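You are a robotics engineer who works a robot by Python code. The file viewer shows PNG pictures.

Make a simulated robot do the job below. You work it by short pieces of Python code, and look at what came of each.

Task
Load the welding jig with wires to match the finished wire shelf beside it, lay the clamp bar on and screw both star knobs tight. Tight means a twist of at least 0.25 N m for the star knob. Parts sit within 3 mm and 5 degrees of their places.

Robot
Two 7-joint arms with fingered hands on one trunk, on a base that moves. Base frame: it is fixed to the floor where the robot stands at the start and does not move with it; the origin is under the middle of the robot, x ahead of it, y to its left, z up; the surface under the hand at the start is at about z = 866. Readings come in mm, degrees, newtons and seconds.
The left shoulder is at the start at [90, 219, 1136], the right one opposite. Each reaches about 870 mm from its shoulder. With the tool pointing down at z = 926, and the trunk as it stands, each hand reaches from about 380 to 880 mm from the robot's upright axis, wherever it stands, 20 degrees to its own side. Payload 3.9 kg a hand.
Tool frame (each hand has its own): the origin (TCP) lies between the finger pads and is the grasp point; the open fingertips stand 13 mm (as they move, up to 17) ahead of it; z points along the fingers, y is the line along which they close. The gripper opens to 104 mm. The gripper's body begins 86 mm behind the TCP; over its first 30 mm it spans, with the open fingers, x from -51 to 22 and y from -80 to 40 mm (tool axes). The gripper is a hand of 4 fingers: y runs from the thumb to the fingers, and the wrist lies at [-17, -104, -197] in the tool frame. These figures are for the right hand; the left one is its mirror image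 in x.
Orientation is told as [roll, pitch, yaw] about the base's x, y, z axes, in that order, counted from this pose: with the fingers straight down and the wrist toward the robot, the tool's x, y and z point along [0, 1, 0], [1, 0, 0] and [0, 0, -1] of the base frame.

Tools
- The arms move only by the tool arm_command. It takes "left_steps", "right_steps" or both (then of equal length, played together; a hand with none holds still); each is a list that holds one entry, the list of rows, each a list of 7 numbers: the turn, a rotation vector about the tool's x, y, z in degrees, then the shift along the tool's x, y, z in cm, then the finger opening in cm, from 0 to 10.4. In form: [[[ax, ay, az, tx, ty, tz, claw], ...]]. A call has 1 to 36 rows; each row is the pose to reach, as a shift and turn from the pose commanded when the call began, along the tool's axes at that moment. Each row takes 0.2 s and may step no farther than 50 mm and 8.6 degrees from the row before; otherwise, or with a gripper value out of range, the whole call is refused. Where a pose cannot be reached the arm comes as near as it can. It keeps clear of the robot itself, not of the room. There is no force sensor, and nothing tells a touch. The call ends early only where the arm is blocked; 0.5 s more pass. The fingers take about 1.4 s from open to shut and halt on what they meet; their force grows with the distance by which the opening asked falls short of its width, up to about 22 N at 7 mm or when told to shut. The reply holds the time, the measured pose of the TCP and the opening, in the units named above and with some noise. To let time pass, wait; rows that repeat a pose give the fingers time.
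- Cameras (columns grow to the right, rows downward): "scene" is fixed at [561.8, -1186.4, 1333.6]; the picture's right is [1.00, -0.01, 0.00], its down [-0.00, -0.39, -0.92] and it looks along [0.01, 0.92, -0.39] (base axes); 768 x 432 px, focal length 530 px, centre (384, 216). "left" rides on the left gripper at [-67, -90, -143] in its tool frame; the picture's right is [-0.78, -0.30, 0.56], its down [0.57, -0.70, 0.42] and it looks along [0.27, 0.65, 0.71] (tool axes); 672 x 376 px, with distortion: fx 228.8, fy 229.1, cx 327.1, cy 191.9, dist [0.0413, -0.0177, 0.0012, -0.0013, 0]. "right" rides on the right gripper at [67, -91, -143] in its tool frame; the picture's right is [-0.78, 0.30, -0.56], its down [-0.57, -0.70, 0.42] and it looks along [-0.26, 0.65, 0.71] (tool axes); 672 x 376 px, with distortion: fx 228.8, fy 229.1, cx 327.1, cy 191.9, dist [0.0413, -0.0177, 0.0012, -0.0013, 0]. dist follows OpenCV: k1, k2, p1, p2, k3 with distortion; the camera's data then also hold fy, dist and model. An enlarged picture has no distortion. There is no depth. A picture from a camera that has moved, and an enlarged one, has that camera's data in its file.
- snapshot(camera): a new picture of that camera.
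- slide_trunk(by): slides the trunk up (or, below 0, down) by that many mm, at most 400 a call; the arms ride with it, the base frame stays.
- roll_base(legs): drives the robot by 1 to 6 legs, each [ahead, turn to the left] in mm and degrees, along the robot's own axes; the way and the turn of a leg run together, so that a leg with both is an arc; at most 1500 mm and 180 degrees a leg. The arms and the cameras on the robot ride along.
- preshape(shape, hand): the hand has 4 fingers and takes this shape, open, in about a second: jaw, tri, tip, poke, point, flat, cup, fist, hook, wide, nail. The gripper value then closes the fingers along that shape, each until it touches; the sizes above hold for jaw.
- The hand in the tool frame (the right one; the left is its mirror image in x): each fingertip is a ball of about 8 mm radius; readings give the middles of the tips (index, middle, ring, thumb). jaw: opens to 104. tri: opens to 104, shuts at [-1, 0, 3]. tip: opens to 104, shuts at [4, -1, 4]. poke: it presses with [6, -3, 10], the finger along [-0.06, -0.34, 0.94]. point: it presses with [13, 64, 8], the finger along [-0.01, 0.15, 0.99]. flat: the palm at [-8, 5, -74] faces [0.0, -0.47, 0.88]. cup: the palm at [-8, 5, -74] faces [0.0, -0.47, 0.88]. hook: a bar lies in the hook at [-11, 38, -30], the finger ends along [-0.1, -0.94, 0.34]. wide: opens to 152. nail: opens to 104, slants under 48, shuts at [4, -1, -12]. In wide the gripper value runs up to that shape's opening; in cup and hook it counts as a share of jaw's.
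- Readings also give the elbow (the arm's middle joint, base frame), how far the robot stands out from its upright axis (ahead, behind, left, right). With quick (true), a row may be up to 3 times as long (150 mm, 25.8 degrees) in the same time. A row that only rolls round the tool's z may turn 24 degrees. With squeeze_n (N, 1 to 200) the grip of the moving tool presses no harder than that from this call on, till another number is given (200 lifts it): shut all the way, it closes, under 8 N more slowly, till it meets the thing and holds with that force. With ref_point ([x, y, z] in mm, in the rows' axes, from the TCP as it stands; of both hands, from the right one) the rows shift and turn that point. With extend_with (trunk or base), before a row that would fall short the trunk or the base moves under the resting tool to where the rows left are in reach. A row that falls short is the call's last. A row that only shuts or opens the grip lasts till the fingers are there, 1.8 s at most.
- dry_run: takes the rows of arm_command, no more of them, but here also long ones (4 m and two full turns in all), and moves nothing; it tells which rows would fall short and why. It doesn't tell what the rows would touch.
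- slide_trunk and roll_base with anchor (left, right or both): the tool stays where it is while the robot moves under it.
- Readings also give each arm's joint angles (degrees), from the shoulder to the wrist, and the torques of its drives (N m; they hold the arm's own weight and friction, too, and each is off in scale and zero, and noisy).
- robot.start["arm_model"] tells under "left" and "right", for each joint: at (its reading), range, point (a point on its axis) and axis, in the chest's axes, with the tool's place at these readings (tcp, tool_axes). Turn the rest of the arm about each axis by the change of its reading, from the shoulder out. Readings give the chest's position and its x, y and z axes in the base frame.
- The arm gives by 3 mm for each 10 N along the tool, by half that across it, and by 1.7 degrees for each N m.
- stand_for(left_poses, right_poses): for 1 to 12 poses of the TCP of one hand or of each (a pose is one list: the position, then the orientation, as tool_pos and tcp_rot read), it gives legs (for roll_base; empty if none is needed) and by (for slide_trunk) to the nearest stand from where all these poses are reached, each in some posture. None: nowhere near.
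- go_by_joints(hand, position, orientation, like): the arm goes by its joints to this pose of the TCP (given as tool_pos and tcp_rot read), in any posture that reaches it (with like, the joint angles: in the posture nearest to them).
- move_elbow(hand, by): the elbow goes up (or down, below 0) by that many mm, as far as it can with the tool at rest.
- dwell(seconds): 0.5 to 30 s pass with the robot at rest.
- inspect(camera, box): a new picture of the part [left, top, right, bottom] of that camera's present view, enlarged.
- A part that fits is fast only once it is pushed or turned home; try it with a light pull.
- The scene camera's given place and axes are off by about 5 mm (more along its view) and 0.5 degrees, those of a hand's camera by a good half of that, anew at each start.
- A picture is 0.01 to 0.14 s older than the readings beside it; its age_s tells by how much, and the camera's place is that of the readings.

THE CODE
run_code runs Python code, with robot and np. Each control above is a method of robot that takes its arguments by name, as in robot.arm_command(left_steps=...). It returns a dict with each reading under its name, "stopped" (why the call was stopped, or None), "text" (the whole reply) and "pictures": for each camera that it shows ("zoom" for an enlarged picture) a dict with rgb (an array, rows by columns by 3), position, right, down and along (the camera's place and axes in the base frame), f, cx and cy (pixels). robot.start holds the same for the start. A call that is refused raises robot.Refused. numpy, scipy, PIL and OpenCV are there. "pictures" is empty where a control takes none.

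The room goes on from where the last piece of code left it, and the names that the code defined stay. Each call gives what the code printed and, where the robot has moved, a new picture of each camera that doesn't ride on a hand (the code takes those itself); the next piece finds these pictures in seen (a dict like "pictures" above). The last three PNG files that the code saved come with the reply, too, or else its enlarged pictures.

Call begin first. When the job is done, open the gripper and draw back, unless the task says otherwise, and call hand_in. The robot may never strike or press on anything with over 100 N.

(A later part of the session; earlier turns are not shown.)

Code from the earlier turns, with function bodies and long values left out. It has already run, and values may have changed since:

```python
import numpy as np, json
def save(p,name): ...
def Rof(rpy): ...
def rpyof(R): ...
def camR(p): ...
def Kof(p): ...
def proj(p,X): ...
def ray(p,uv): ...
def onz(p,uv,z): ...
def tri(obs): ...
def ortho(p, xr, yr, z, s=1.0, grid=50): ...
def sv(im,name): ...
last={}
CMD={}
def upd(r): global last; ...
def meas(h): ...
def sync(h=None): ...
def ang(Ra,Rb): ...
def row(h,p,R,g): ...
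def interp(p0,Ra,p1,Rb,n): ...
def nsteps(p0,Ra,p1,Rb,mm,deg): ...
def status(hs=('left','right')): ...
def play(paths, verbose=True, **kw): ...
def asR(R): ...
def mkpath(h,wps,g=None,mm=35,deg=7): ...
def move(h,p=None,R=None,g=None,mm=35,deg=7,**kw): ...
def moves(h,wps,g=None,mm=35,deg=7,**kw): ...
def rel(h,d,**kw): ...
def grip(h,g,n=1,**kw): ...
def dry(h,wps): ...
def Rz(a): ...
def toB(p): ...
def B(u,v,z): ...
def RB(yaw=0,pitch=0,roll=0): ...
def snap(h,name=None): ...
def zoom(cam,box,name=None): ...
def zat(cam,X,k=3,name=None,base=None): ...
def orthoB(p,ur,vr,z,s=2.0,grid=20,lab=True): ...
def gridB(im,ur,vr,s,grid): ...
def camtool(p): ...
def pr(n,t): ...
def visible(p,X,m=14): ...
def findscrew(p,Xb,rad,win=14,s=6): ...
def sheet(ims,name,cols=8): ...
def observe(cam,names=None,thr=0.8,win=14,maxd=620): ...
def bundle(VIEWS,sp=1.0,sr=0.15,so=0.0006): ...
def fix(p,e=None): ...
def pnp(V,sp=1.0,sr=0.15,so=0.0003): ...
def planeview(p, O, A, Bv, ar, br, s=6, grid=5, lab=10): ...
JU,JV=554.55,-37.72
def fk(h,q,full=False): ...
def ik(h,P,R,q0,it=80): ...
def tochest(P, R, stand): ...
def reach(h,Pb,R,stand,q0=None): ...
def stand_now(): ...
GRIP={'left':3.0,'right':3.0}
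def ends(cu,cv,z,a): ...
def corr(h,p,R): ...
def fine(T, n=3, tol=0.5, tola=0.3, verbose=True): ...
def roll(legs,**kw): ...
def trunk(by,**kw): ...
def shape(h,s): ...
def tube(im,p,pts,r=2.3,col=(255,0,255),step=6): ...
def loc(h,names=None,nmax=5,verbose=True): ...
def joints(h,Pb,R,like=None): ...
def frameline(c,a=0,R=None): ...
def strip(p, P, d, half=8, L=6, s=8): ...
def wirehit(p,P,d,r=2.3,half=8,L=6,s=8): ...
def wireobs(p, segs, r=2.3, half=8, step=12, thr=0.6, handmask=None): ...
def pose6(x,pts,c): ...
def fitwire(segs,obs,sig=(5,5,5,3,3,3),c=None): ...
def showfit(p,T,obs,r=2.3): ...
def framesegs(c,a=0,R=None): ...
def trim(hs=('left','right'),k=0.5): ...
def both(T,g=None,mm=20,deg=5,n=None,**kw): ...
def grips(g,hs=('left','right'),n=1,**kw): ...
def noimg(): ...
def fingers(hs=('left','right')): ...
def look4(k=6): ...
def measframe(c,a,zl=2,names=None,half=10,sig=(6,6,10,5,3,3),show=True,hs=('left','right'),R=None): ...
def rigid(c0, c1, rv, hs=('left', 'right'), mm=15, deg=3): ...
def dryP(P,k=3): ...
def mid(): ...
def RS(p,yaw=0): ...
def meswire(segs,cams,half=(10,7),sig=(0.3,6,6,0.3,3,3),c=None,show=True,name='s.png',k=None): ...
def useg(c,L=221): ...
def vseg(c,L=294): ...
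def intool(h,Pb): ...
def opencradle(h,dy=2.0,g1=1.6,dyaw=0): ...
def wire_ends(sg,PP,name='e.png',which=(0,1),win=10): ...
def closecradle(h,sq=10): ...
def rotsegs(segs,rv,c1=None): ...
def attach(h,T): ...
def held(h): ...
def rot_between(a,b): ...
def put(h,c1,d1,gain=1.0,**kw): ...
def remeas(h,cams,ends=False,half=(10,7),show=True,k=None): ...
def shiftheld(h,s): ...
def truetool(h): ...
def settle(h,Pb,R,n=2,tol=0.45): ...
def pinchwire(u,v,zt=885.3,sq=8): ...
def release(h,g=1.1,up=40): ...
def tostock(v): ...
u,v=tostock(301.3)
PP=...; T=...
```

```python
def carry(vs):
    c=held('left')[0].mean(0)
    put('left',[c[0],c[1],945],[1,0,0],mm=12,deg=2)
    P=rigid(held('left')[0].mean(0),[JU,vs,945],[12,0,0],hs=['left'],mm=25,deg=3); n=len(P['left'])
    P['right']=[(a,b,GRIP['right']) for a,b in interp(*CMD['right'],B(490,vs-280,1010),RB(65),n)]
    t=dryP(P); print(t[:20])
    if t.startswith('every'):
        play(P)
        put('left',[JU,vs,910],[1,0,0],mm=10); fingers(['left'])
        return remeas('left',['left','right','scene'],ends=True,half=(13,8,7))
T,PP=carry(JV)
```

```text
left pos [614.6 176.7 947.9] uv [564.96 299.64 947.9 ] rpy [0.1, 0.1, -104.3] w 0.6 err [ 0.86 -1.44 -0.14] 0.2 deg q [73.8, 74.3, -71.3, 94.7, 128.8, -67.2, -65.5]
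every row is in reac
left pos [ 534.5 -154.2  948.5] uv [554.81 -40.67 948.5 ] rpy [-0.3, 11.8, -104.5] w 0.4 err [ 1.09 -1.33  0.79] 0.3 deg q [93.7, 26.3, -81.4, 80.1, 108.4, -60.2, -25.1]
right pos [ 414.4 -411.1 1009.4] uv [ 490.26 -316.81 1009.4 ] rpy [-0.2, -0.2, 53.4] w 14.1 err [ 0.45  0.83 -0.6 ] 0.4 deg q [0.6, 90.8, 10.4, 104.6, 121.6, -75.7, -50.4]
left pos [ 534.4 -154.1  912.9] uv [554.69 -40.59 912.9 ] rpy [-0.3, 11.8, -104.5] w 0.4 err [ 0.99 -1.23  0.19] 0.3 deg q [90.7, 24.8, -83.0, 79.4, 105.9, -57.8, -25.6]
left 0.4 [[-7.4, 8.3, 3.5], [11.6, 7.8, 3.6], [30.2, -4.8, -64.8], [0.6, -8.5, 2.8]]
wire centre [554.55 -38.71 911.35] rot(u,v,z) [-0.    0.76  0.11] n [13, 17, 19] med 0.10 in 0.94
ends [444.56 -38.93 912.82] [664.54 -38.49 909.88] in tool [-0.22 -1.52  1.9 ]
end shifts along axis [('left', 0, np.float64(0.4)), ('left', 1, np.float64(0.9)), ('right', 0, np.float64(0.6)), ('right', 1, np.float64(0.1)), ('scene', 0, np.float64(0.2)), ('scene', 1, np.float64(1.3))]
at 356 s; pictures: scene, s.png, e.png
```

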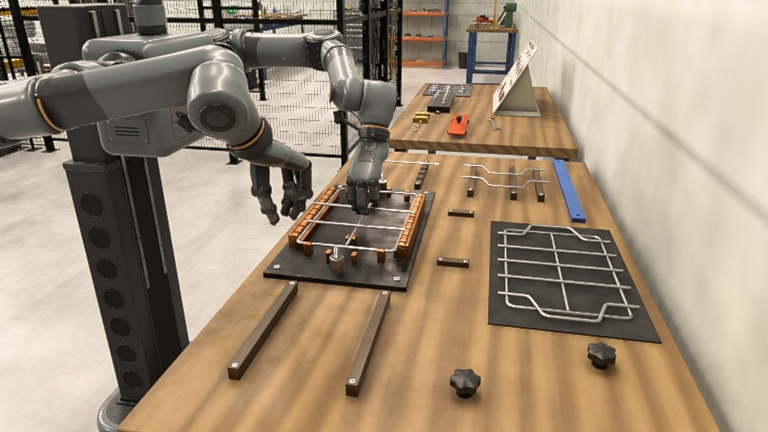

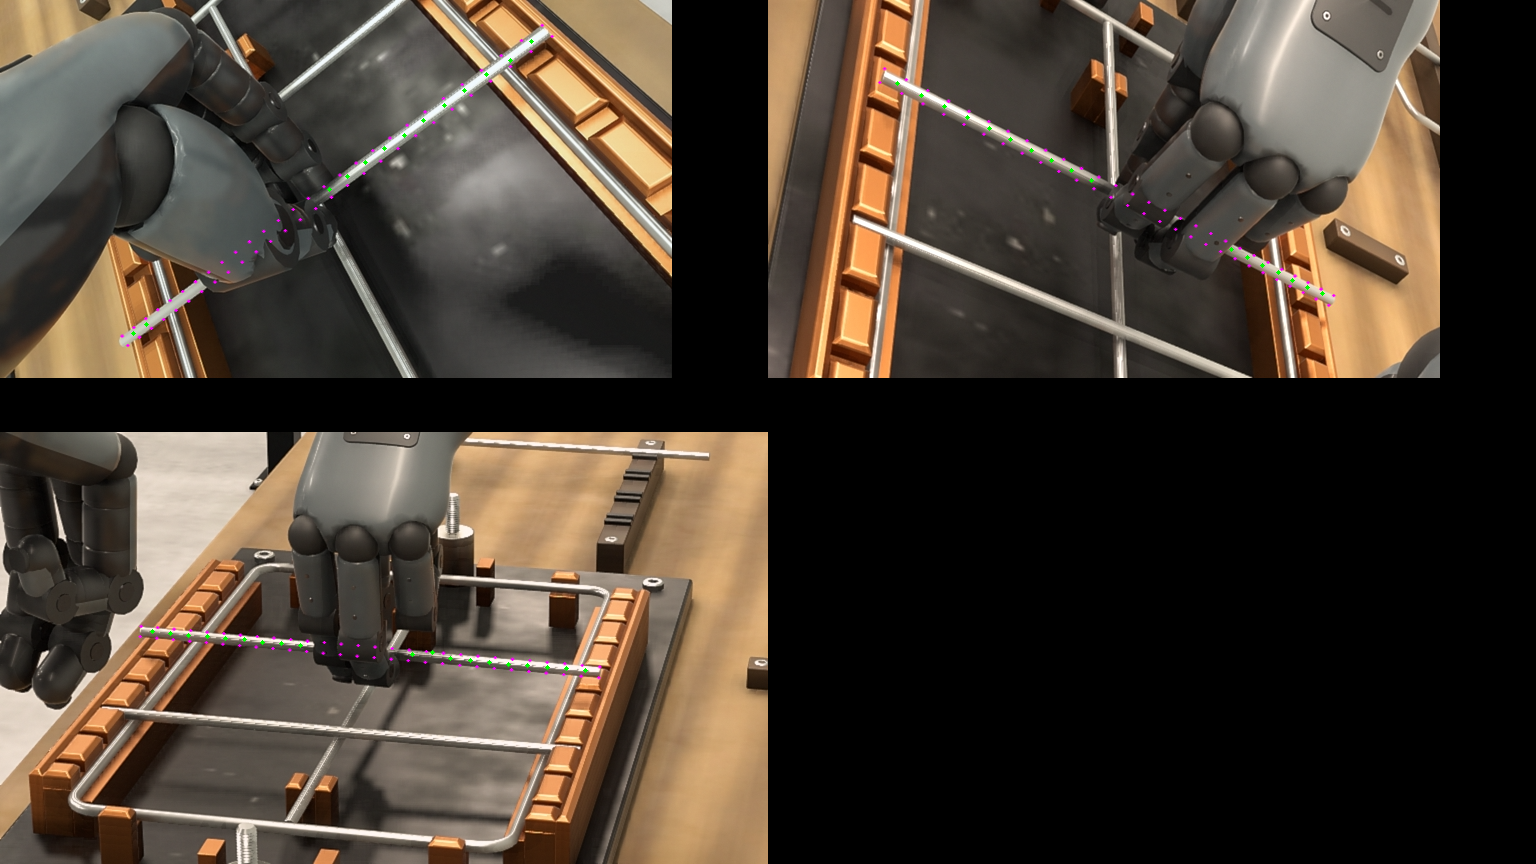

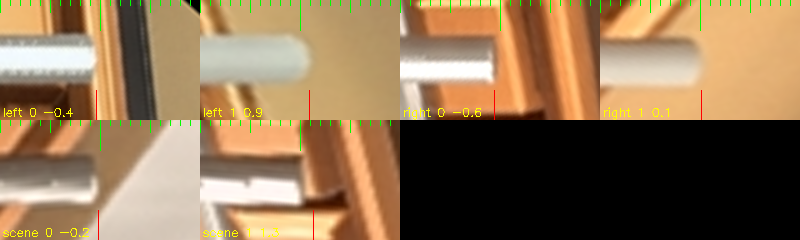

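```python
shiftheld('left',0.5)
put('left',[JU,JV,905],[1,0,0],mm=3.5)
put('left',[JU,JV,901.3],[1,0,0],mm=2)
T,PP=remeas('left',['left','right','scene'],half=(8,7),show=False); fingers(['left'])
def okslot(T,vs): 
    a,b=T[0][0],T[-1][1]; return max(abs(a[1]-vs),abs(b[1]-vs))<1.5 and max(a[2],b[2])<903
if okslot(T,JV):
    release('left')
    c,rv,T,PP=meswire(useg((JU,JV,896.5),220),['left','right','scene'],(8,7)); print(T); wire_ends(T[0],PP)
```

```text
left pos [ 533.8 -152.7  907.7] uv [553.82 -39.35 907.7 ] rpy [0.3, 12.0, -104.4] w 0.4 err [ 0.69 -0.91  1.35] 0.1 deg q [90.5, 25.0, -83.7, 80.3, 104.6, -56.7, -24.9]
left pos [ 534.1 -153.4  904.1] uv [554.25 -39.97 904.1 ] rpy [0.3, 11.9, -104.2] w 0.4 err [ 0.99 -1.61  1.45] 0.3 deg q [90.2, 24.7, -83.8, 79.9, 104.5, -56.6, -25.1]
wire centre [554.55 -38.32 902.49] rot(u,v,z) [ 0.   -0.02  0.08] n [13, 17, 20] med 0.08 in 0.98
ends [444.55 -38.47 902.44] [664.55 -38.16 902.53] in tool [ 0.22 -1.3   1.92]
left 0.4 [[-7.4, 8.3, 3.5], [11.6, 7.8, 3.6], [30.2, -4.8, -64.8], [0.6, -8.5, 2.8]]
left pos [ 535.8 -153.7  943.3] uv [555.98 -39.91 943.3 ] rpy [0.4, 11.9, -104.2] w 10.7 err [ 2.69 -1.91  0.65] 0.3 deg q [92.3, 26.4, -81.1, 81.2, 105.8, -59.8, -24.2]
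wire centre [554.55 -37.51 896.48] rot(u,v,z) [0.   0.13 0.18] n [11, 22, 22] med 0.02 in 0.98
[[[444.55 -37.87 896.72]
  [664.55 -37.16 896.24]]]
end shifts along axis [('left', 0, np.float64(-0.3)), ('right', 0, np.float64(0.3)), ('right', 1, np.float64(0.3)), ('scene', 0, np.float64(-5.3)), ('scene', 1, np.float64(-2.9))]
at 361 s; pictures: scene, s.png, e.png
```

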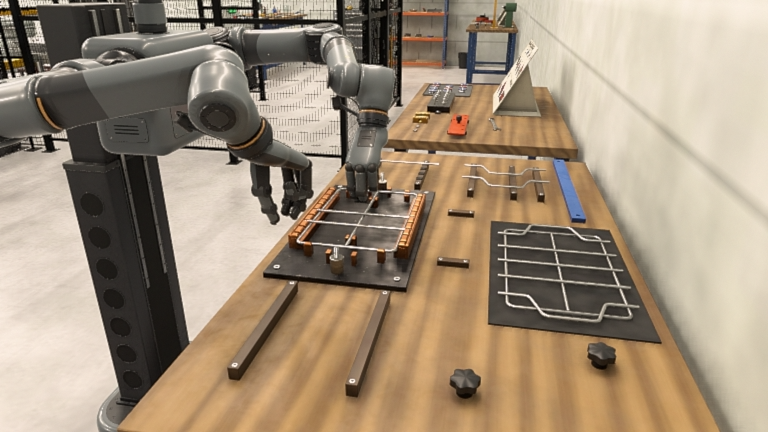

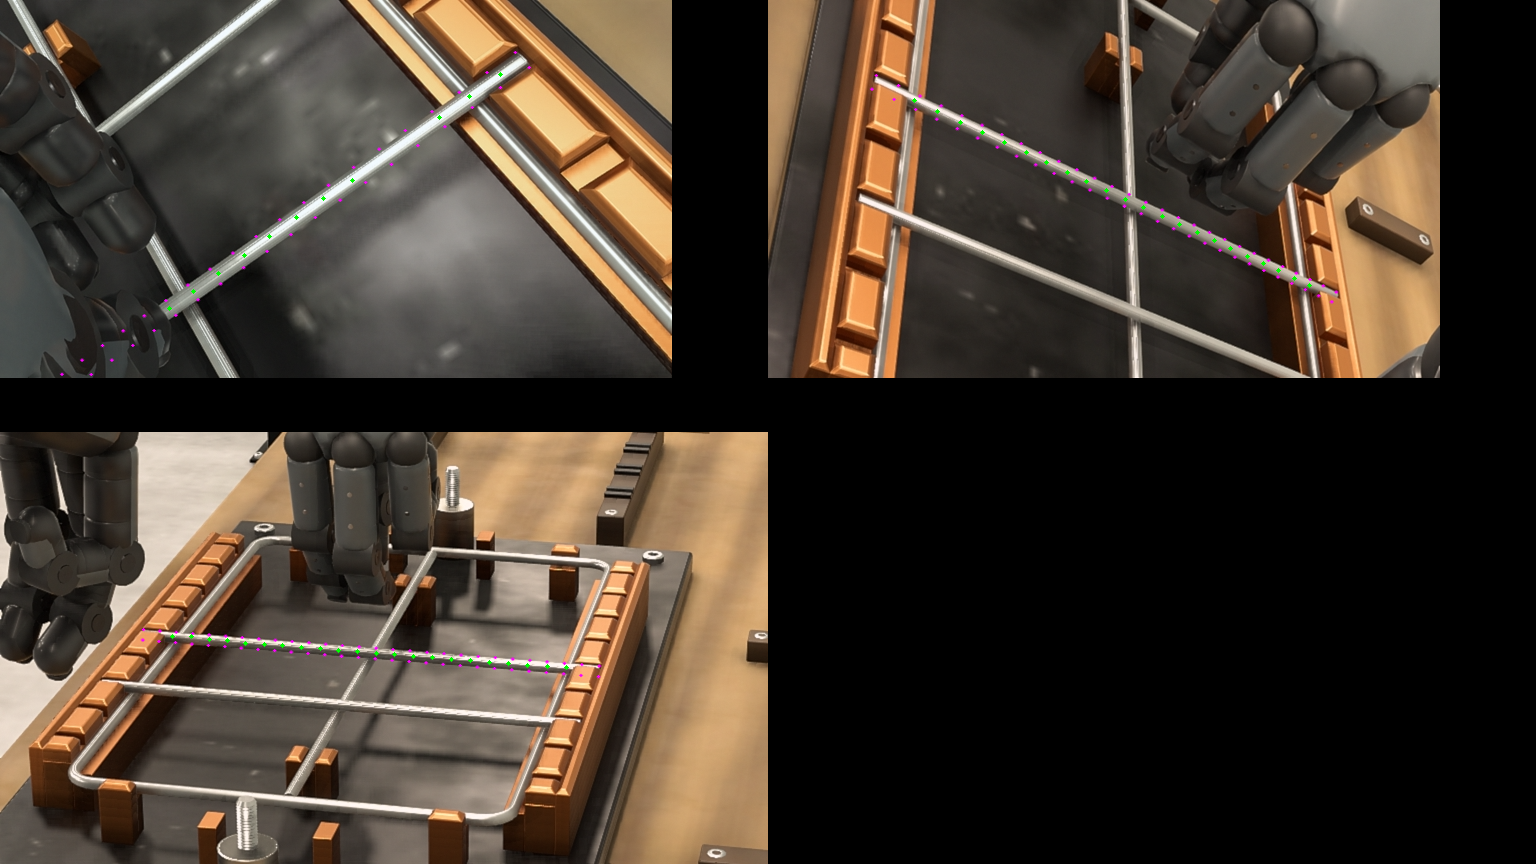

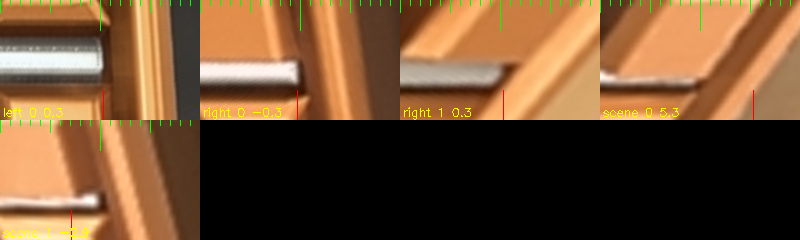

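```python
s=open('h16.py').read().replace('0.2+0.8*t','0.6+0.4*t'); open('h16.py','w').write(s); exec(s)
u,v=tostock(385.6); print(u,v)
c,rv,T,PP=pinchwire(u,v,885.6)
put('left',[u,v,896],[1,0,0],mm=3,deg=1.5)
for i in range(2):
    upd(robot.dwell(seconds=2.5)); fingers(['left'])
    T,PP=remeas('left',['left','right'],show=(i==1),half=(12,8,7))
```

```text
left pos [631.5 259.4 959. ] uv [564.44 384.04 959.  ] rpy [0.2, 0.0, -101.8] w 10.7 err [ 0.11 -1.61 -1.  ] 0.2 deg q [71.6, 79.9, -70.2, 88.1, 132.7, -73.2, -73.7]
right pos [549.4  -7.3 998.8] uv [539.1  106.15 998.8 ] rpy [0.1, -0.1, 58.3] w 14.1 err [-0.77  0.72 -1.2 ] 0.2 deg q [59.3, 44.8, -46.4, 112.6, 77.0, -70.9, 2.3]
wire centre [564.9  385.66 882.09] rot(u,v,z) [ 0.    0.   -0.04] n [13, 24] med 0.03 in 0.89
end shifts along axis [('left', 0, np.float64(0.2)), ('right', 0, np.float64(-0.3)), ('right', 1, np.float64(-0.1))]
564.8 385.6561440420309
true [562.41 383.99 886.06] off [-1.39 -1.66  0.46]
true [562.74 384.1  885.84] off [-1.06 -1.56  0.24]
left pos [631.7 261.7 886.4] uv [564.16 386.33 886.4 ] rpy [0.0, 0.0, -102.2] w 7.8 err [0.49 0.59 0.8 ] 0.3 deg q [65.4, 75.8, -71.4, 85.5, 130.4, -68.1, -78.7]
left 7.8 [[-8.6, 10.7, 2.8], [10.7, 11.6, 2.8], [30.8, -5.2, -63.6], [0.0, -6.8, 1.4]]
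wire centre [564.8  387.26 888.74] rot(u,v,z) [ 0.   -0.69  3.2 ] n [13, 18] med 0.01 in 0.97
in tool [ 1.34 -0.55  5.03]
left 7.8 [[-8.6, 10.7, 2.8], [10.9, 10.5, 2.7], [30.8, -5.2, -63.6], [0.0, -6.8, 1.4]]
left pos [633.2 261.4 900.9] uv [565.69 386.35 900.9 ] rpy [-0.5, -0.2, -104.9] w 7.8 err [2.35 1.79 1.03] 0.3 deg q [64.8, 74.3, -69.4, 83.5, 129.9, -71.7, -80.3]
left 5.0 [[-8.1, 10.8, 2.8], [10.9, 10.5, 2.7], [30.8, -5.2, -63.6], [0.8, -7.5, 1.5]]
wire centre [564.8  386.2  894.82] rot(u,v,z) [-0.   -0.86 -1.11] n [13, 18] med 0.02 in 0.94
ends [454.83 388.33 893.17] [674.77 384.07 896.47] in tool [-0.61 -0.19  6.19]
left 0.6 [[-7.6, 7.5, 3.3], [11.7, 5.6, 2.1], [30.8, -5.2, -63.6], [-1.2, -3.9, 0.7]]
wire centre [564.8  385.31 882.02] rot(u,v,z) [0.   0.91 1.15] n [13, 21] med 0.10 in 0.88
ends [454.8  385.22 882.11] [674.8  385.4  881.93] in tool [-0.46  0.65 18.99]
at 378 s; pictures: scene, e.png, s.png
```

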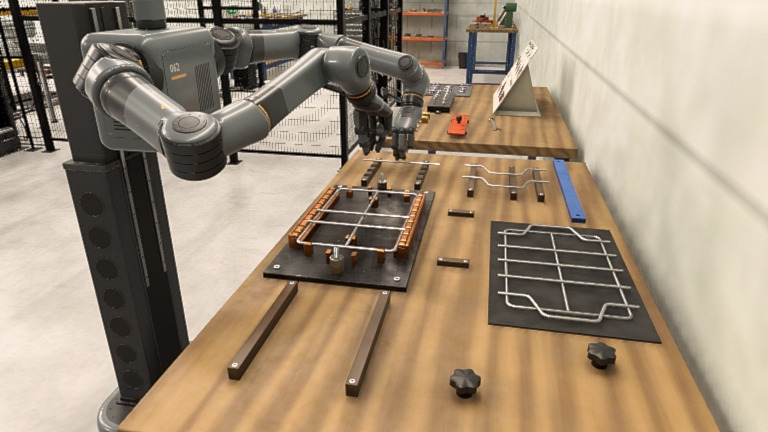

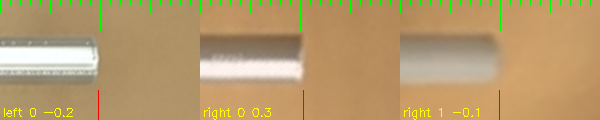

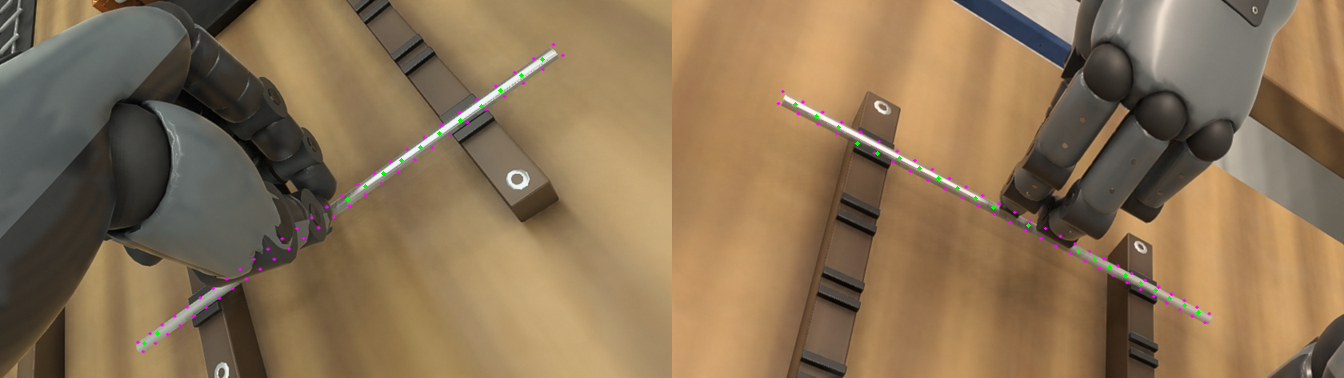

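```python
grip('left',1.4,n=2,verbose=False); move('left',B(564,385.4,915),RB(-90),verbose=False); trim('left',0.5)
c,rv,T,PP=meswire(useg((564.9,385.4,881.8),220),['left','right'],show=False); o=wire_ends(T[0],PP)
u=564.9+np.median([x[2] for x in o if abs(x[2])<3]); v=c[1]
c,rv,T,PP=pinchwire(u,v,884.7)
for i in range(2):
    upd(robot.dwell(seconds=3)); fingers(['left'])
    T,PP=remeas('left',['left','right'],show=(i==1),half=(12,8,7))
```

```text
wire centre [564.9  385.35 881.94] rot(u,v,z) [-0.    0.14  0.06] n [12, 24] med 0.02 in 0.89
end shifts along axis [('left', 0, np.float64(1.5)), ('left', 1, np.float64(-0.1)), ('right', 0, np.float64(0.9)), ('right', 1, np.float64(1.4))]
true [561.82 383.43 885.04] off [-3.23 -1.92  0.34]
true [563.29 385.78 884.44] off [-1.76  0.43 -0.26]
left pos [634.4 258.7 883. ] uv [567.42 383.96 883.  ] rpy [-0.1, -0.1, -102.0] w 0.7 err [ 2.03 -1.85 -1.7 ] 0.2 deg q [62.6, 73.9, -68.9, 83.9, 128.6, -68.3, -78.8]
left 0.7 [[-7.1, 8.3, 4.5], [11.1, 9.0, 3.8], [29.6, -7.5, -59.7], [0.1, -7.5, 2.7]]
wire centre [566.05 387.92 889.32] rot(u,v,z) [-0.   -2.21  2.13] n [14, 18] med 0.06 in 1.00
in tool [ 2.33 -3.14  0.4 ]
left 0.6 [[-7.2, 8.2, 3.4], [11.2, 7.6, 3.8], [29.8, -4.6, -64.1], [0.1, -7.5, 2.7]]
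left 0.1 [[-7.2, 8.2, 3.4], [11.0, 8.4, 5.3], [29.8, -4.6, -64.1], [0.1, -7.5, 2.7]]
wire centre [566.05 387.9  888.89] rot(u,v,z) [-0.    2.46 -0.54] n [13, 19] med 0.09 in 0.94
ends [456.09 384.84 889.38] [676.01 390.96 888.41] in tool [-0.86 -1.5   1.6 ]
left 0.2 [[-7.2, 8.2, 3.4], [10.7, 8.6, 4.4], [29.8, -4.6, -64.1], [0.1, -7.5, 2.7]]
wire centre [566.05 388.   889.25] rot(u,v,z) [ 0.   -2.78  1.15] n [14, 19] med 0.10 in 0.97
ends [456.28 382.73 884.4 ] [675.82 393.27 894.1 ] in tool [-0.86 -1.59  1.25]
at 393 s; pictures: scene, e.png, s.png
```

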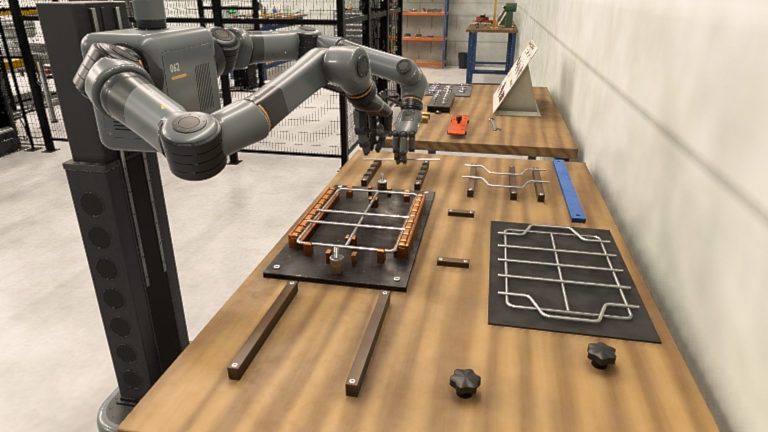

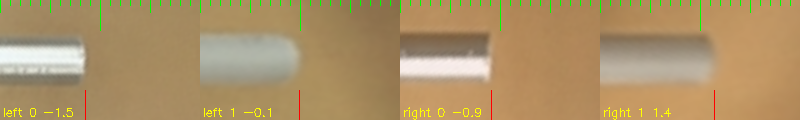

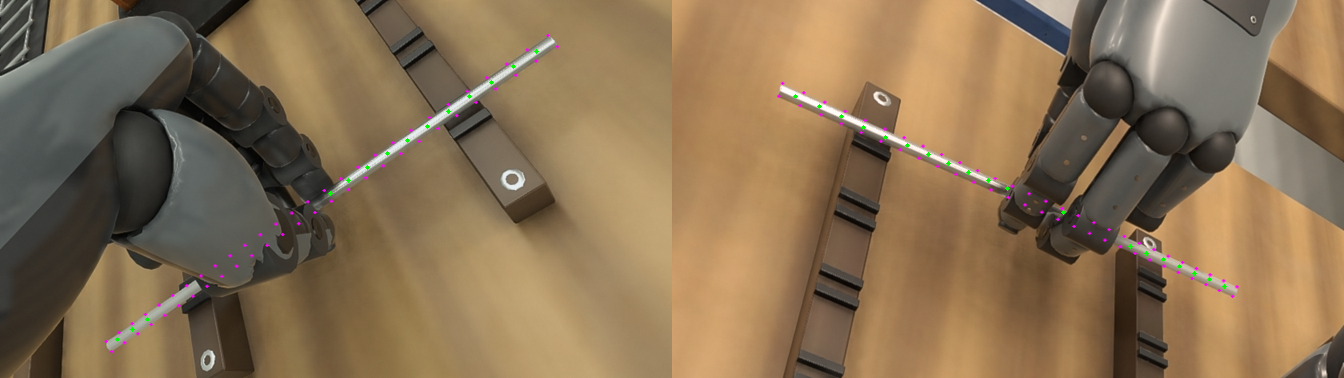

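```python
put('left',[566,387,897],[1,0,0],mm=3,deg=1.5)
T,PP=carry(JV+60)
upd(robot.dwell(seconds=2)); fingers(['left'])
T,PP=remeas('left',['left','right','scene'],ends=True,half=(12,8,7))
```

```text
left pos [634.2 260.5 898.8] uv [566.85 385.68 898.8 ] rpy [-2.5, 0.2, -104.3] w 0.2 err [ 2.09  0.86 -0.69] 0.4 deg q [64.4, 72.3, -68.3, 81.2, 128.7, -73.9, -78.7]
left pos [634.7 259.6 947.4] uv [567.53 384.9  947.4 ] rpy [-2.4, 0.4, -104.4] w 0.4 err [ 2.59 -0.04 -0.09] 0.5 deg q [70.0, 75.6, -69.1, 83.3, 131.4, -77.1, -75.7]
every row is in reac
left pos [548.  -95.  946.5] uv [555.81  20.04 946.5 ] rpy [-3.3, 11.7, -104.4] w 0.4 err [ 2.4   0.33 -0.4 ] 0.5 deg q [89.3, 34.9, -80.0, 85.9, 109.5, -62.4, -28.2]
right pos [ 423.4 -351.6 1010.6] uv [ 486.8  -256.74 1010.6 ] rpy [-0.2, -0.4, 53.2] w 14.1 err [-2.93  1.62  0.6 ] 0.5 deg q [3.2, 91.7, 6.1, 113.8, 119.4, -68.7, -42.1]
left pos [548.2 -95.5 910.2] uv [556.11  19.59 910.2 ] rpy [-3.2, 11.8, -104.5] w 1.5 err [ 2.6  -0.17 -1.7 ] 0.3 deg q [86.2, 33.2, -81.4, 84.9, 106.9, -59.9, -28.9]
left 1.5 [[-7.3, 8.1, 2.5], [10.7, 8.6, 4.4], [29.8, -4.6, -64.1], [0.1, -8.4, 3.9]]
wire centre [554.55  20.36 909.09] rot(u,v,z) [0.   4.35 0.39] n [9, 18, 19] med 0.11 in 0.96
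ends [444.87  19.62 917.43] [664.23  21.11 900.74] in tool [-1.52 -0.45  1.32]
end shifts along axis [('left', 0, np.float64(0.3)), ('left', 1, np.float64(0.3)), ('right', 0, np.float64(-0.0)), ('right', 1, np.float64(-0.6)), ('scene', 0, np.float64(-7.0)), ('scene', 1, np.float64(0.5))]
left 1.5 [[-7.3, 8.1, 2.5], [10.7, 8.6, 4.4], [29.8, -4.6, -64.1], [0.1, -8.4, 3.9]]
wire centre [554.55  20.37 909.55] rot(u,v,z) [-0.   -0.01 -0.02] n [9, 18, 20] med 0.12 in 0.94
ends [444.87  19.67 917.87] [664.23  21.07 901.22] in tool [-1.52 -0.46  1.36]
end shifts along axis [('left', 0, np.float64(0.3)), ('left', 1, np.float64(2.2)), ('right', 0, np.float64(0.1)), ('right', 1, np.float64(-0.4)), ('scene', 0, np.float64(-7.1)), ('scene', 1, np.float64(0.7))]
at 403 s; pictures: scene, s.png, e.png
```

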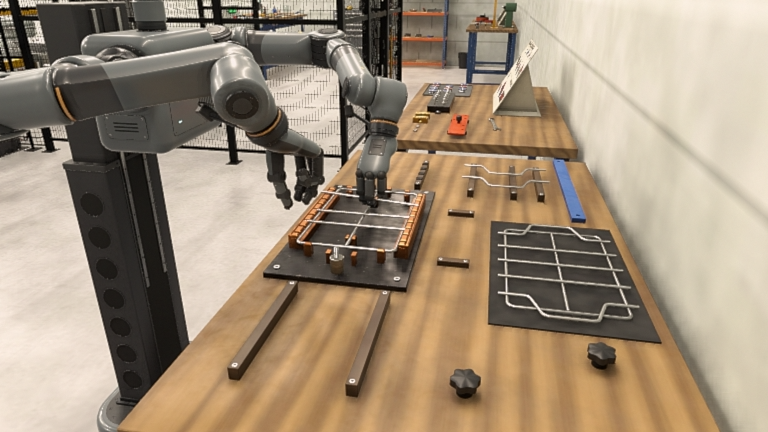

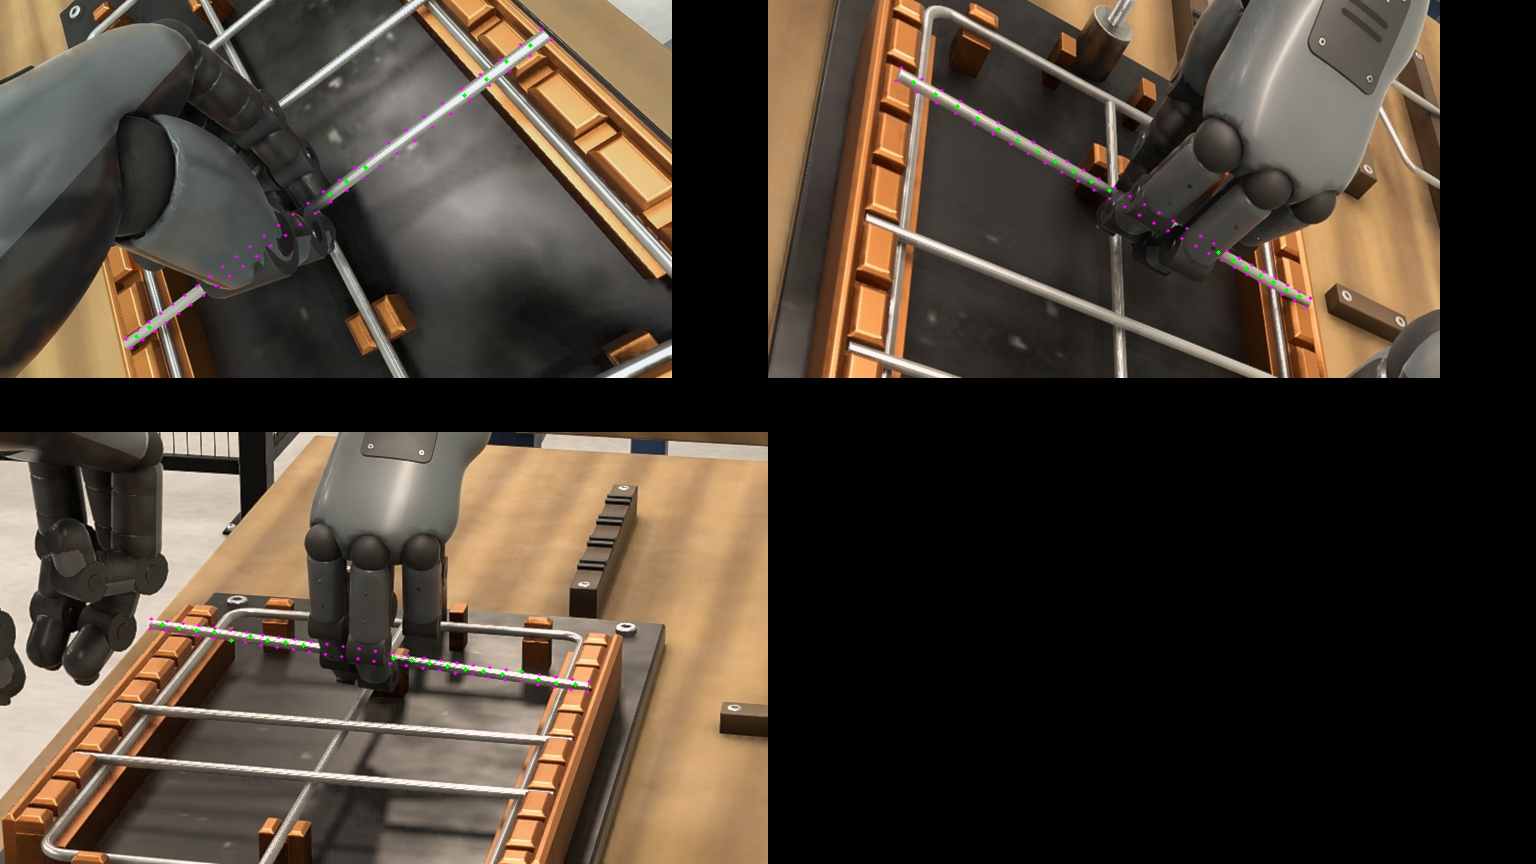

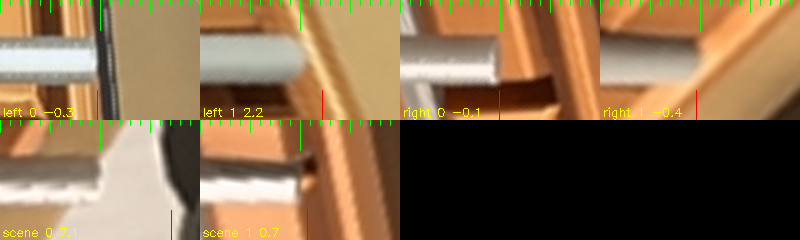

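```python
vs=JV+60
put('left',[JU,vs,908],[1,0,0],mm=3,deg=1.2)
T,PP=remeas('left',['left','right','scene'],half=(10,8,7),show=False)
put('left',[JU,vs,902.3],[1,0,0],mm=2,deg=1.2)
T,PP=remeas('left',['left','right','scene'],half=(8,7),ends=True); fingers(['left']); print(okslot(T,vs))
```

```text
left pos [548.9 -93.2 908.4] uv [556.32  21.99 908.4 ] rpy [1.2, 12.4, -104.0] w 0.7 err [ 3.08  0.22 -1.87] 0.4 deg q [86.9, 35.4, -83.2, 89.8, 102.2, -56.5, -26.1]
wire centre [554.55  22.79 908.  ] rot(u,v,z) [-0.   -2.99  0.06] n [10, 18, 17] med 0.11 in 0.98
ends [444.7   22.68 902.27] [664.4   22.9  913.73] in tool [-1.81 -0.63  0.51]
left pos [548.2 -93.5 904.4] uv [555.7   21.55 904.4 ] rpy [-1.7, 12.2, -104.5] w 0.7 err [ 2.37  0.44 -0.23] 0.4 deg q [85.9, 33.6, -82.2, 86.3, 104.9, -58.8, -28.3]
wire centre [554.55  22.18 902.86] rot(u,v,z) [ 0.   -0.08 -0.06] n [10, 18, 20] med 0.09 in 0.90
ends [444.55  22.3  902.7 ] [664.55  22.06 903.02] in tool [-1.13 -0.24  1.66]
end shifts along axis [('left', 0, np.float64(-0.2)), ('left', 1, np.float64(0.0)), ('right', 0, np.float64(-0.0)), ('right', 1, np.float64(0.1)), ('scene', 0, np.float64(-0.5)), ('scene', 1, np.float64(-0.3))]
left 0.7 [[-6.5, 8.3, 4.0], [10.7, 8.6, 4.4], [29.8, -4.6, -64.1], [0.1, -8.4, 3.9]]
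False
at 405 s; pictures: scene, s.png, e.png
```

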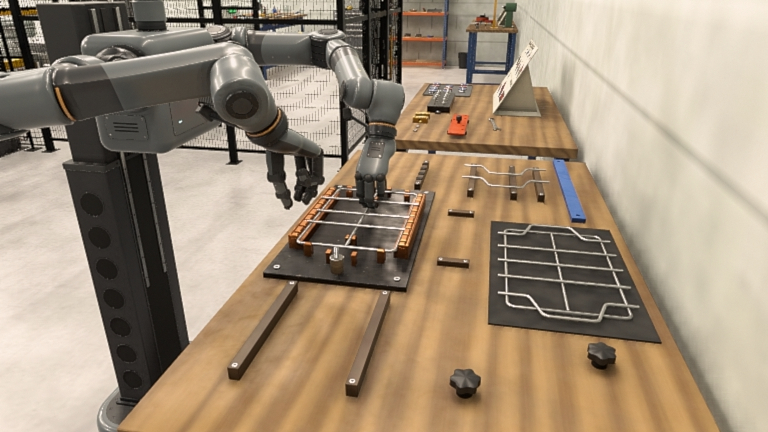

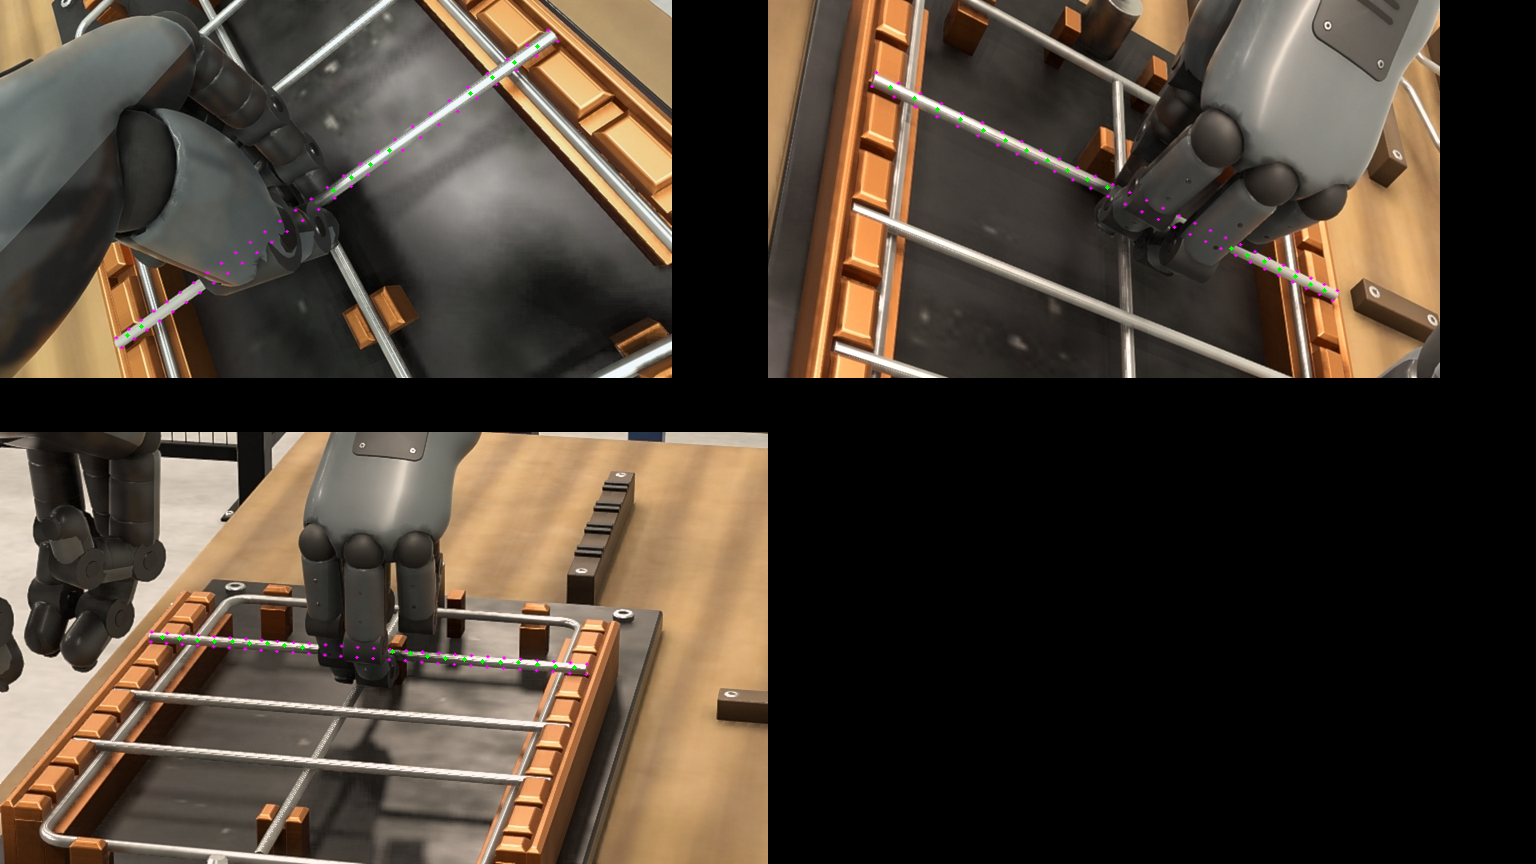

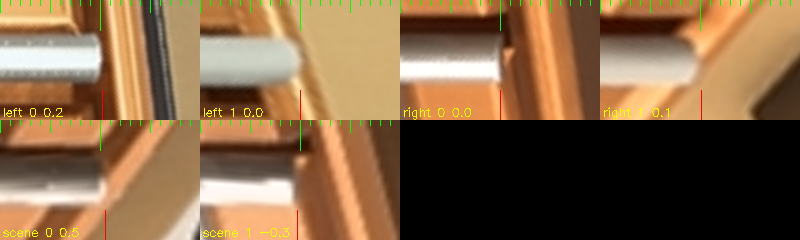

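```python
rel('left',[0,0,-0.7],verbose=False)
release('left')
c,rv,T,PP=meswire(useg((JU,vs,896.5),220),['left','right','scene'],(8,7)); print(T); wire_ends(T[0],PP)
```

```text
left pos [549.3 -93.4 943.1] uv [556.75  21.88 943.1 ] rpy [-1.6, 12.2, -104.5] w 11.2 err [ 3.47  0.54 -0.83] 0.4 deg q [88.2, 35.1, -79.9, 87.3, 106.6, -61.7, -27.5]
wire centre [554.55  22.71 896.56] rot(u,v,z) [-0.   -0.03  0.06] n [9, 22, 20] med 0.13 in 0.88
[[[444.55  22.6  896.5 ]
  [664.55  22.83 896.61]]]
end shifts along axis [('left', 0, np.float64(0.1)), ('right', 0, np.float64(-0.1)), ('right', 1, np.float64(-0.1)), ('scene', 0, np.float64(-2.3)), ('scene', 1, np.float64(-2.7))]
at 409 s; pictures: scene, s.png, e.png
```

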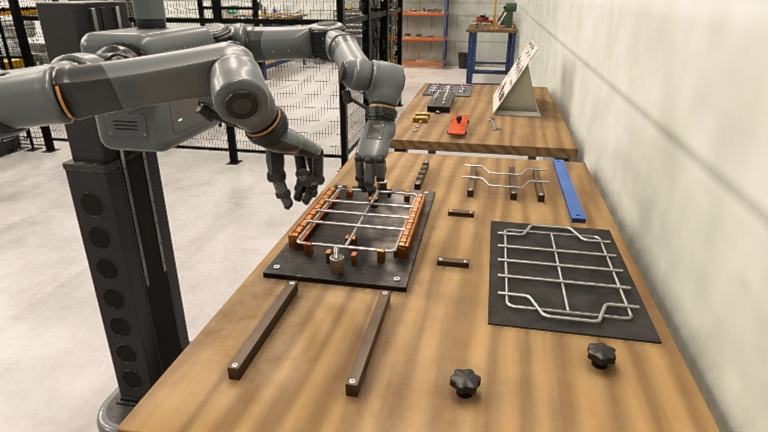

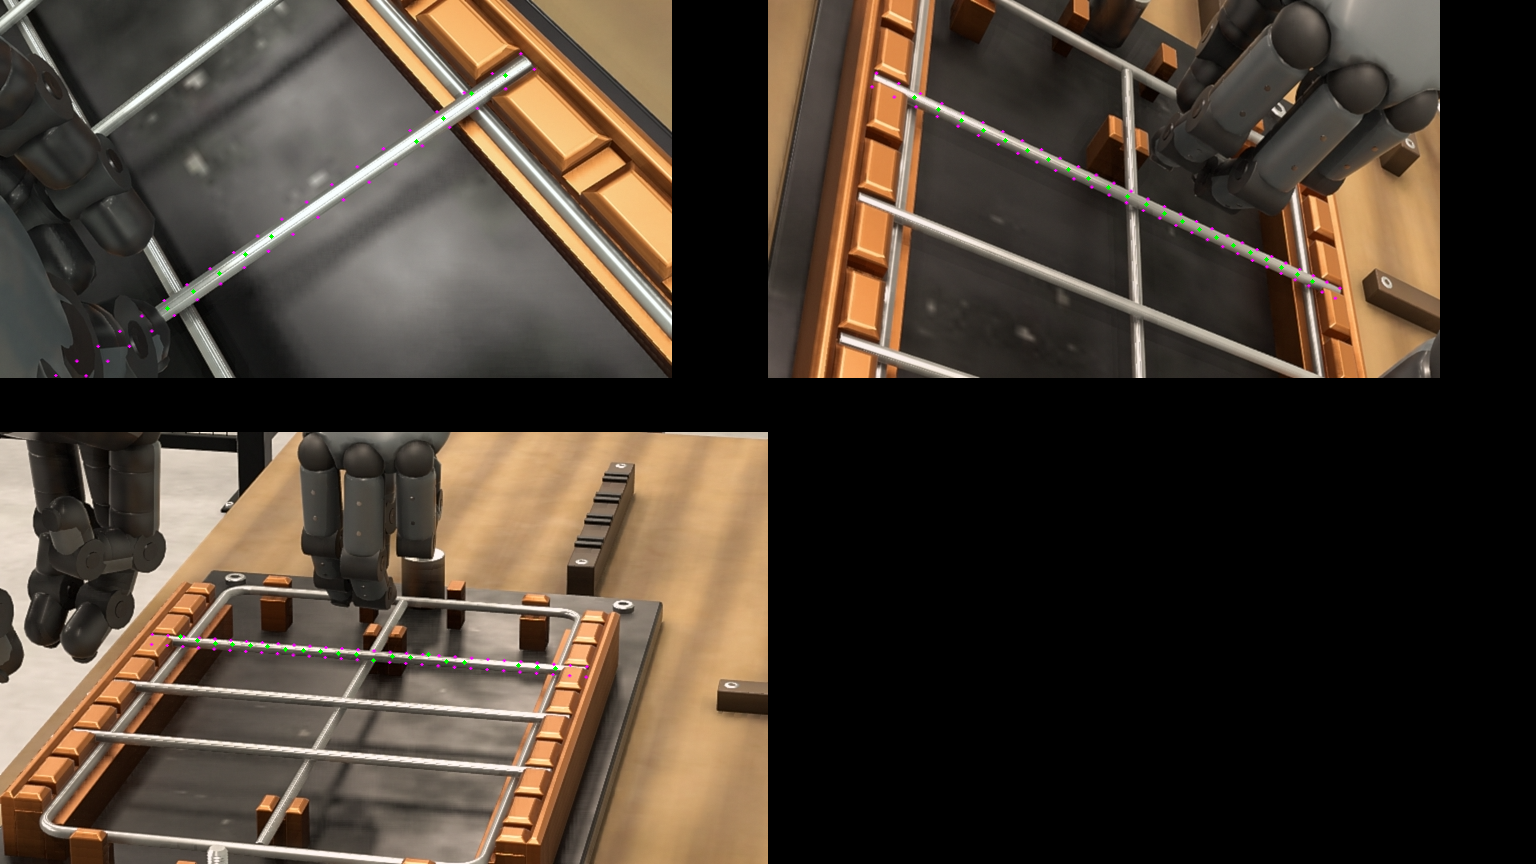

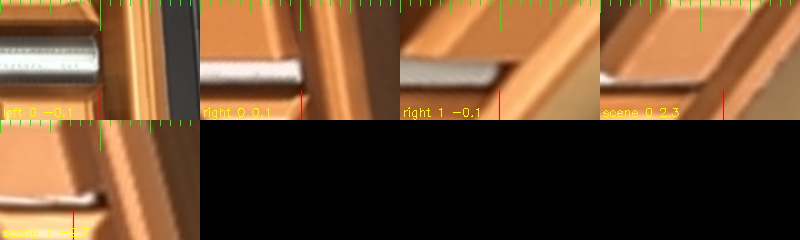

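```python
def chk(st,items):
    out=''
    for h,P,R in items:
        q,e,mg=reach(h,P,R,st); out+=' | e%.0f m%.0f q4=%.0f'%(e,mg,q[3])
    print(st,out)
print('right: pick A, top A, stand in slot, laid; left: pick B, top, slot, laid')
it=[('right',(843,237,878),RB(90)),('right',(843,292,960),RB(90)),('right',(554,-158,943),RB(90)),('right',(554,-213,909),RB(90,15)),
    ('left',(843,337,878),RB(-90)),('left',(843,392,960),RB(-90)),('left',(554,82,943),RB(-90)),('left',(554,138,909),RB(-90,15))]
for st in [(170,79,0,1140),(170,79,15,1140),(200,79,0,1140),(200,79,15,1140),(200,79,-10,1140),(200,79,-25,1140),(170,150,0,1140),(170,150,15,1140),(170,150,-20,1140)]: chk(st,it)
```

```text
right: pick A, top A, stand in slot, laid; left: pick B, top, slot, laid
(170, 79, 0, 1140)  | e26 m20 q4=24 | e47 m14 q4=16 | e0 m10 q4=134 | e0 m10 q4=134 | e0 m29 q4=49 | e0 m20 q4=41 | e0 m5 q4=139 | e0 m5 q4=139
(170, 79, 15, 1140)  | e0 m49 q4=62 | e0 m44 q4=51 | e0 m3 q4=141 | e3 m0 q4=144 | e39 m14 q4=16 | e51 m10 q4=12 | e0 m18 q4=126 | e0 m18 q4=126
(200, 79, 0, 1140)  | e0 m26 q4=38 | e18 m10 q4=12 | e0 m5 q4=139 | e0 m3 q4=141 | e0 m32 q4=65 | e0 m24 q4=60 | e2 m0 q4=144 | e7 m0 q4=144
(200, 79, 15, 1140)  | e0 m51 q4=74 | e0 m46 q4=66 | e25 m0 q4=144 | e69 m0 q4=144 | e5 m23 q4=25 | e15 m12 q4=14 | e0 m12 q4=132 | e0 m11 q4=133
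(200, 79, -10, 1140)  | e45 m10 q4=25 | e66 m8 q4=23 | e0 m9 q4=135 | e0 m8 q4=136 | e0 m33 q4=77 | e0 m25 q4=72 | e90 m0 q4=144 | e90 m0 q4=144
(200, 79, -25, 1140)  | e151 m8 q4=37 | e168 m6 q4=39 | e0 m20 q4=124 | e0 m19 q4=125 | e0 m35 q4=86 | e0 m27 q4=77 | e288 m0 q4=144 | e314 m0 q4=144
(170, 150, 0, 1140)  | e0 m32 q4=36 | e10 m24 q4=26 | e0 m17 q4=127 | e0 m16 q4=128 | e0 m34 q4=57 | e0 m26 q4=55 | e0 m11 q4=133 | e0 m11 q4=133
(170, 150, 15, 1140)  | e0 m47 q4=73 | e0 m43 q4=67 | e0 m11 q4=133 | e0 m7 q4=135 | e28 m12 q4=14 | e32 m10 q4=12 | e0 m24 q4=120 | e0 m24 q4=120
(170, 150, -20, 1140)  | e100 m8 q4=26 | e116 m7 q4=25 | e0 m28 q4=116 | e0 m28 q4=116 | e0 m37 q4=82 | e0 m28 q4=78 | e47 m0 q4=144 | e50 m0 q4=144
at 409 s; pictures: none, as the robot has not moved
```

```python
move('left',CMD['left'][0]+[0,0,50],None,verbose=False)
both({'left':RS((520,300,1030),-30),'right':RS((540,-200,1030),45)},mm=35,deg=6)
roll([[165,0],[0,14]])
print(dry('right',[(B(843,237,1000),RB(90)),(B(843,237,920),RB(90))])[:200])
status(); print(last['left_elbow'],last['right_elbow'])
```

```text
left pos [ 588.  269. 1030.] uv [ 519.89  384.47 1030.  ] rpy [0.1, 0.1, -41.1] w 11.2 err [ 1.47 -1.78  0.  ] 0.1 deg q [77.8, 108.5, -78.1, 129.3, 97.7, -42.4, 9.7]
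right pos [ 510.5 -223.1 1029.1] uv [ 545.53 -113.04 1029.1 ] rpy [-0.2, 0.0, 34.0] w 14.1 err [ 0.61  0.62 -0.9 ] 0.2 deg q [37.6, 77.7, -25.7, 124.3, 85.8, -65.4, 6.6]
stand [ 166.99   80.97   14.5  1175.5 ]
every row is in reach
right fingertips at the last pose, as now bent (base frame): [[868.0, 74.0, 916.0], [887.0, 70.0, 916.0], [901.0, 45.0, 974.0], [870.0, 42.0, 917.0]]
left pos [ 685.9  370.3 1029.9] uv [ 594.8   503.78 1029.9 ] rpy [0.1, 0.0, -27.0] w 11.2 err [0. 0. 0.] 0.0 deg q [77.8, 108.4, -78.0, 129.2, 97.7, -42.5, 9.7]
right pos [ 729.5 -126.4 1030.6] uv [ 739.89   26.74 1030.6 ] rpy [-0.4, -0.1, 47.9] w 14.1 err [0. 0. 0.] 0.0 deg q [37.6, 77.7, -25.6, 124.3, 85.8, -65.4, 6.6]
[271.4, 540.6, 1276.4] [404.5, -432.2, 1148.5]
at 416 s; pictures: scene
```

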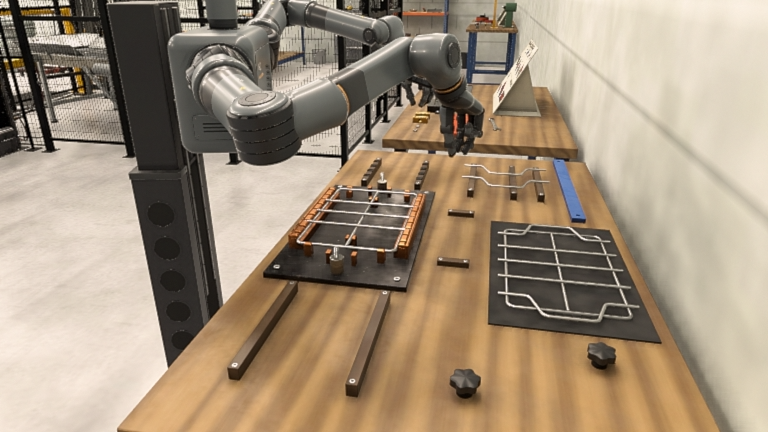

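```python
src='''
def bentsegs(o,ax,bd):
    o=np.array(o,float);ax=np.array(ax,float);bd=np.array(bd,float); f=lambda a,b:o+a*ax+b*bd
    s=lambda t:(61.3-20*t,55*t)
    return np.array([(f(-110,0),f(-70,0)),(f(-s(0.15)[0],s(0.15)[1]),f(-s(0.85)[0],s(0.85)[1])),(f(-33,55),f(33,55)),(f(*s(0.85)),f(*s(0.15))),(f(70,0),f(110,0))])
def bentinfo(T):
    a,b=T[0][0],T[-1][1]; o=(a+b)/2; fl=T[2].mean(0); d=fl-o; ax=(b-a)/220
    print('ends',a,b,'flat',fl,'lean %.1f'%np.degrees(np.arctan2(d[2],d[1])),'yaw %.1f tilt %.1f'%(np.degrees(np.arctan2(ax[1],ax[0])),np.degrees(np.arcsin(ax[2]))))
    return o,fl
def measbent(S,cams,half=(10,7),sig=(5,6,6,8,3,3),show=True,ends=False,k=None):
    c,rv,T,PP=meswire(S,cams,half,sig,c=np.array(S)[2].mean(0),show=show,k=k); bentinfo(T)
    if ends: wire_ends((T[0][0],T[-1][1]),PP)
    return T,PP
'''
open('h17.py','w').write(src); exec(src)
moves('right',[(B(843,237,1000),RB(90)),(B(843,237,925),RB(90))],g=1.4); trim('right',0.5)
print(dry('left',[(B(720,520,1000),RB(-35))])[:100]); move('left',B(720,520,1000),RB(-35))
T,PP=measbent(bentsegs((856.5,292,881.7),(1,0,0),(0,-1,0)),['right','left','scene'],ends=True)
```

```text
right pos [874.1  58.3 924.5] uv [843.29 237.29 924.5 ] rpy [0.0, -0.3, 78.6] w 14.1 err [ 0.35  0.22 -0.5 ] 0.6 deg q [66.8, 27.4, -46.1, 61.3, 86.2, -69.4, -39.8]
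every row is in reach
left fingertips at the last pose, as now bent (base frame): [[815.0, 345.0, 99
left pos [812.4 359.5 998.3] uv [720.81 519.29 998.3 ] rpy [-0.2, -0.1, -47.0] w 11.2 err [ 0.65 -0.86 -1.7 ] 0.2 deg q [77.2, 78.7, -74.9, 90.8, 115.7, -51.8, -27.9]
wire centre [856.   237.36 881.88] rot(u,v,z) [-0.02  0.02 -0.07] n [11, 23, 23] med 0.12 in 0.86
ends [746.07 292.5  881.91] [966.07 292.23 881.82] flat [856.   237.36 881.88] lean 180.0 yaw -0.1 tilt -0.0
end shifts along axis [('right', 0, np.float64(-1.3)), ('left', 0, np.float64(0.5)), ('left', 1, np.float64(-1.7)), ('scene', 0, np.float64(-1.4)), ('scene', 1, np.float64(-0.7))]
at 420 s; pictures: scene, s.png, e.png
```

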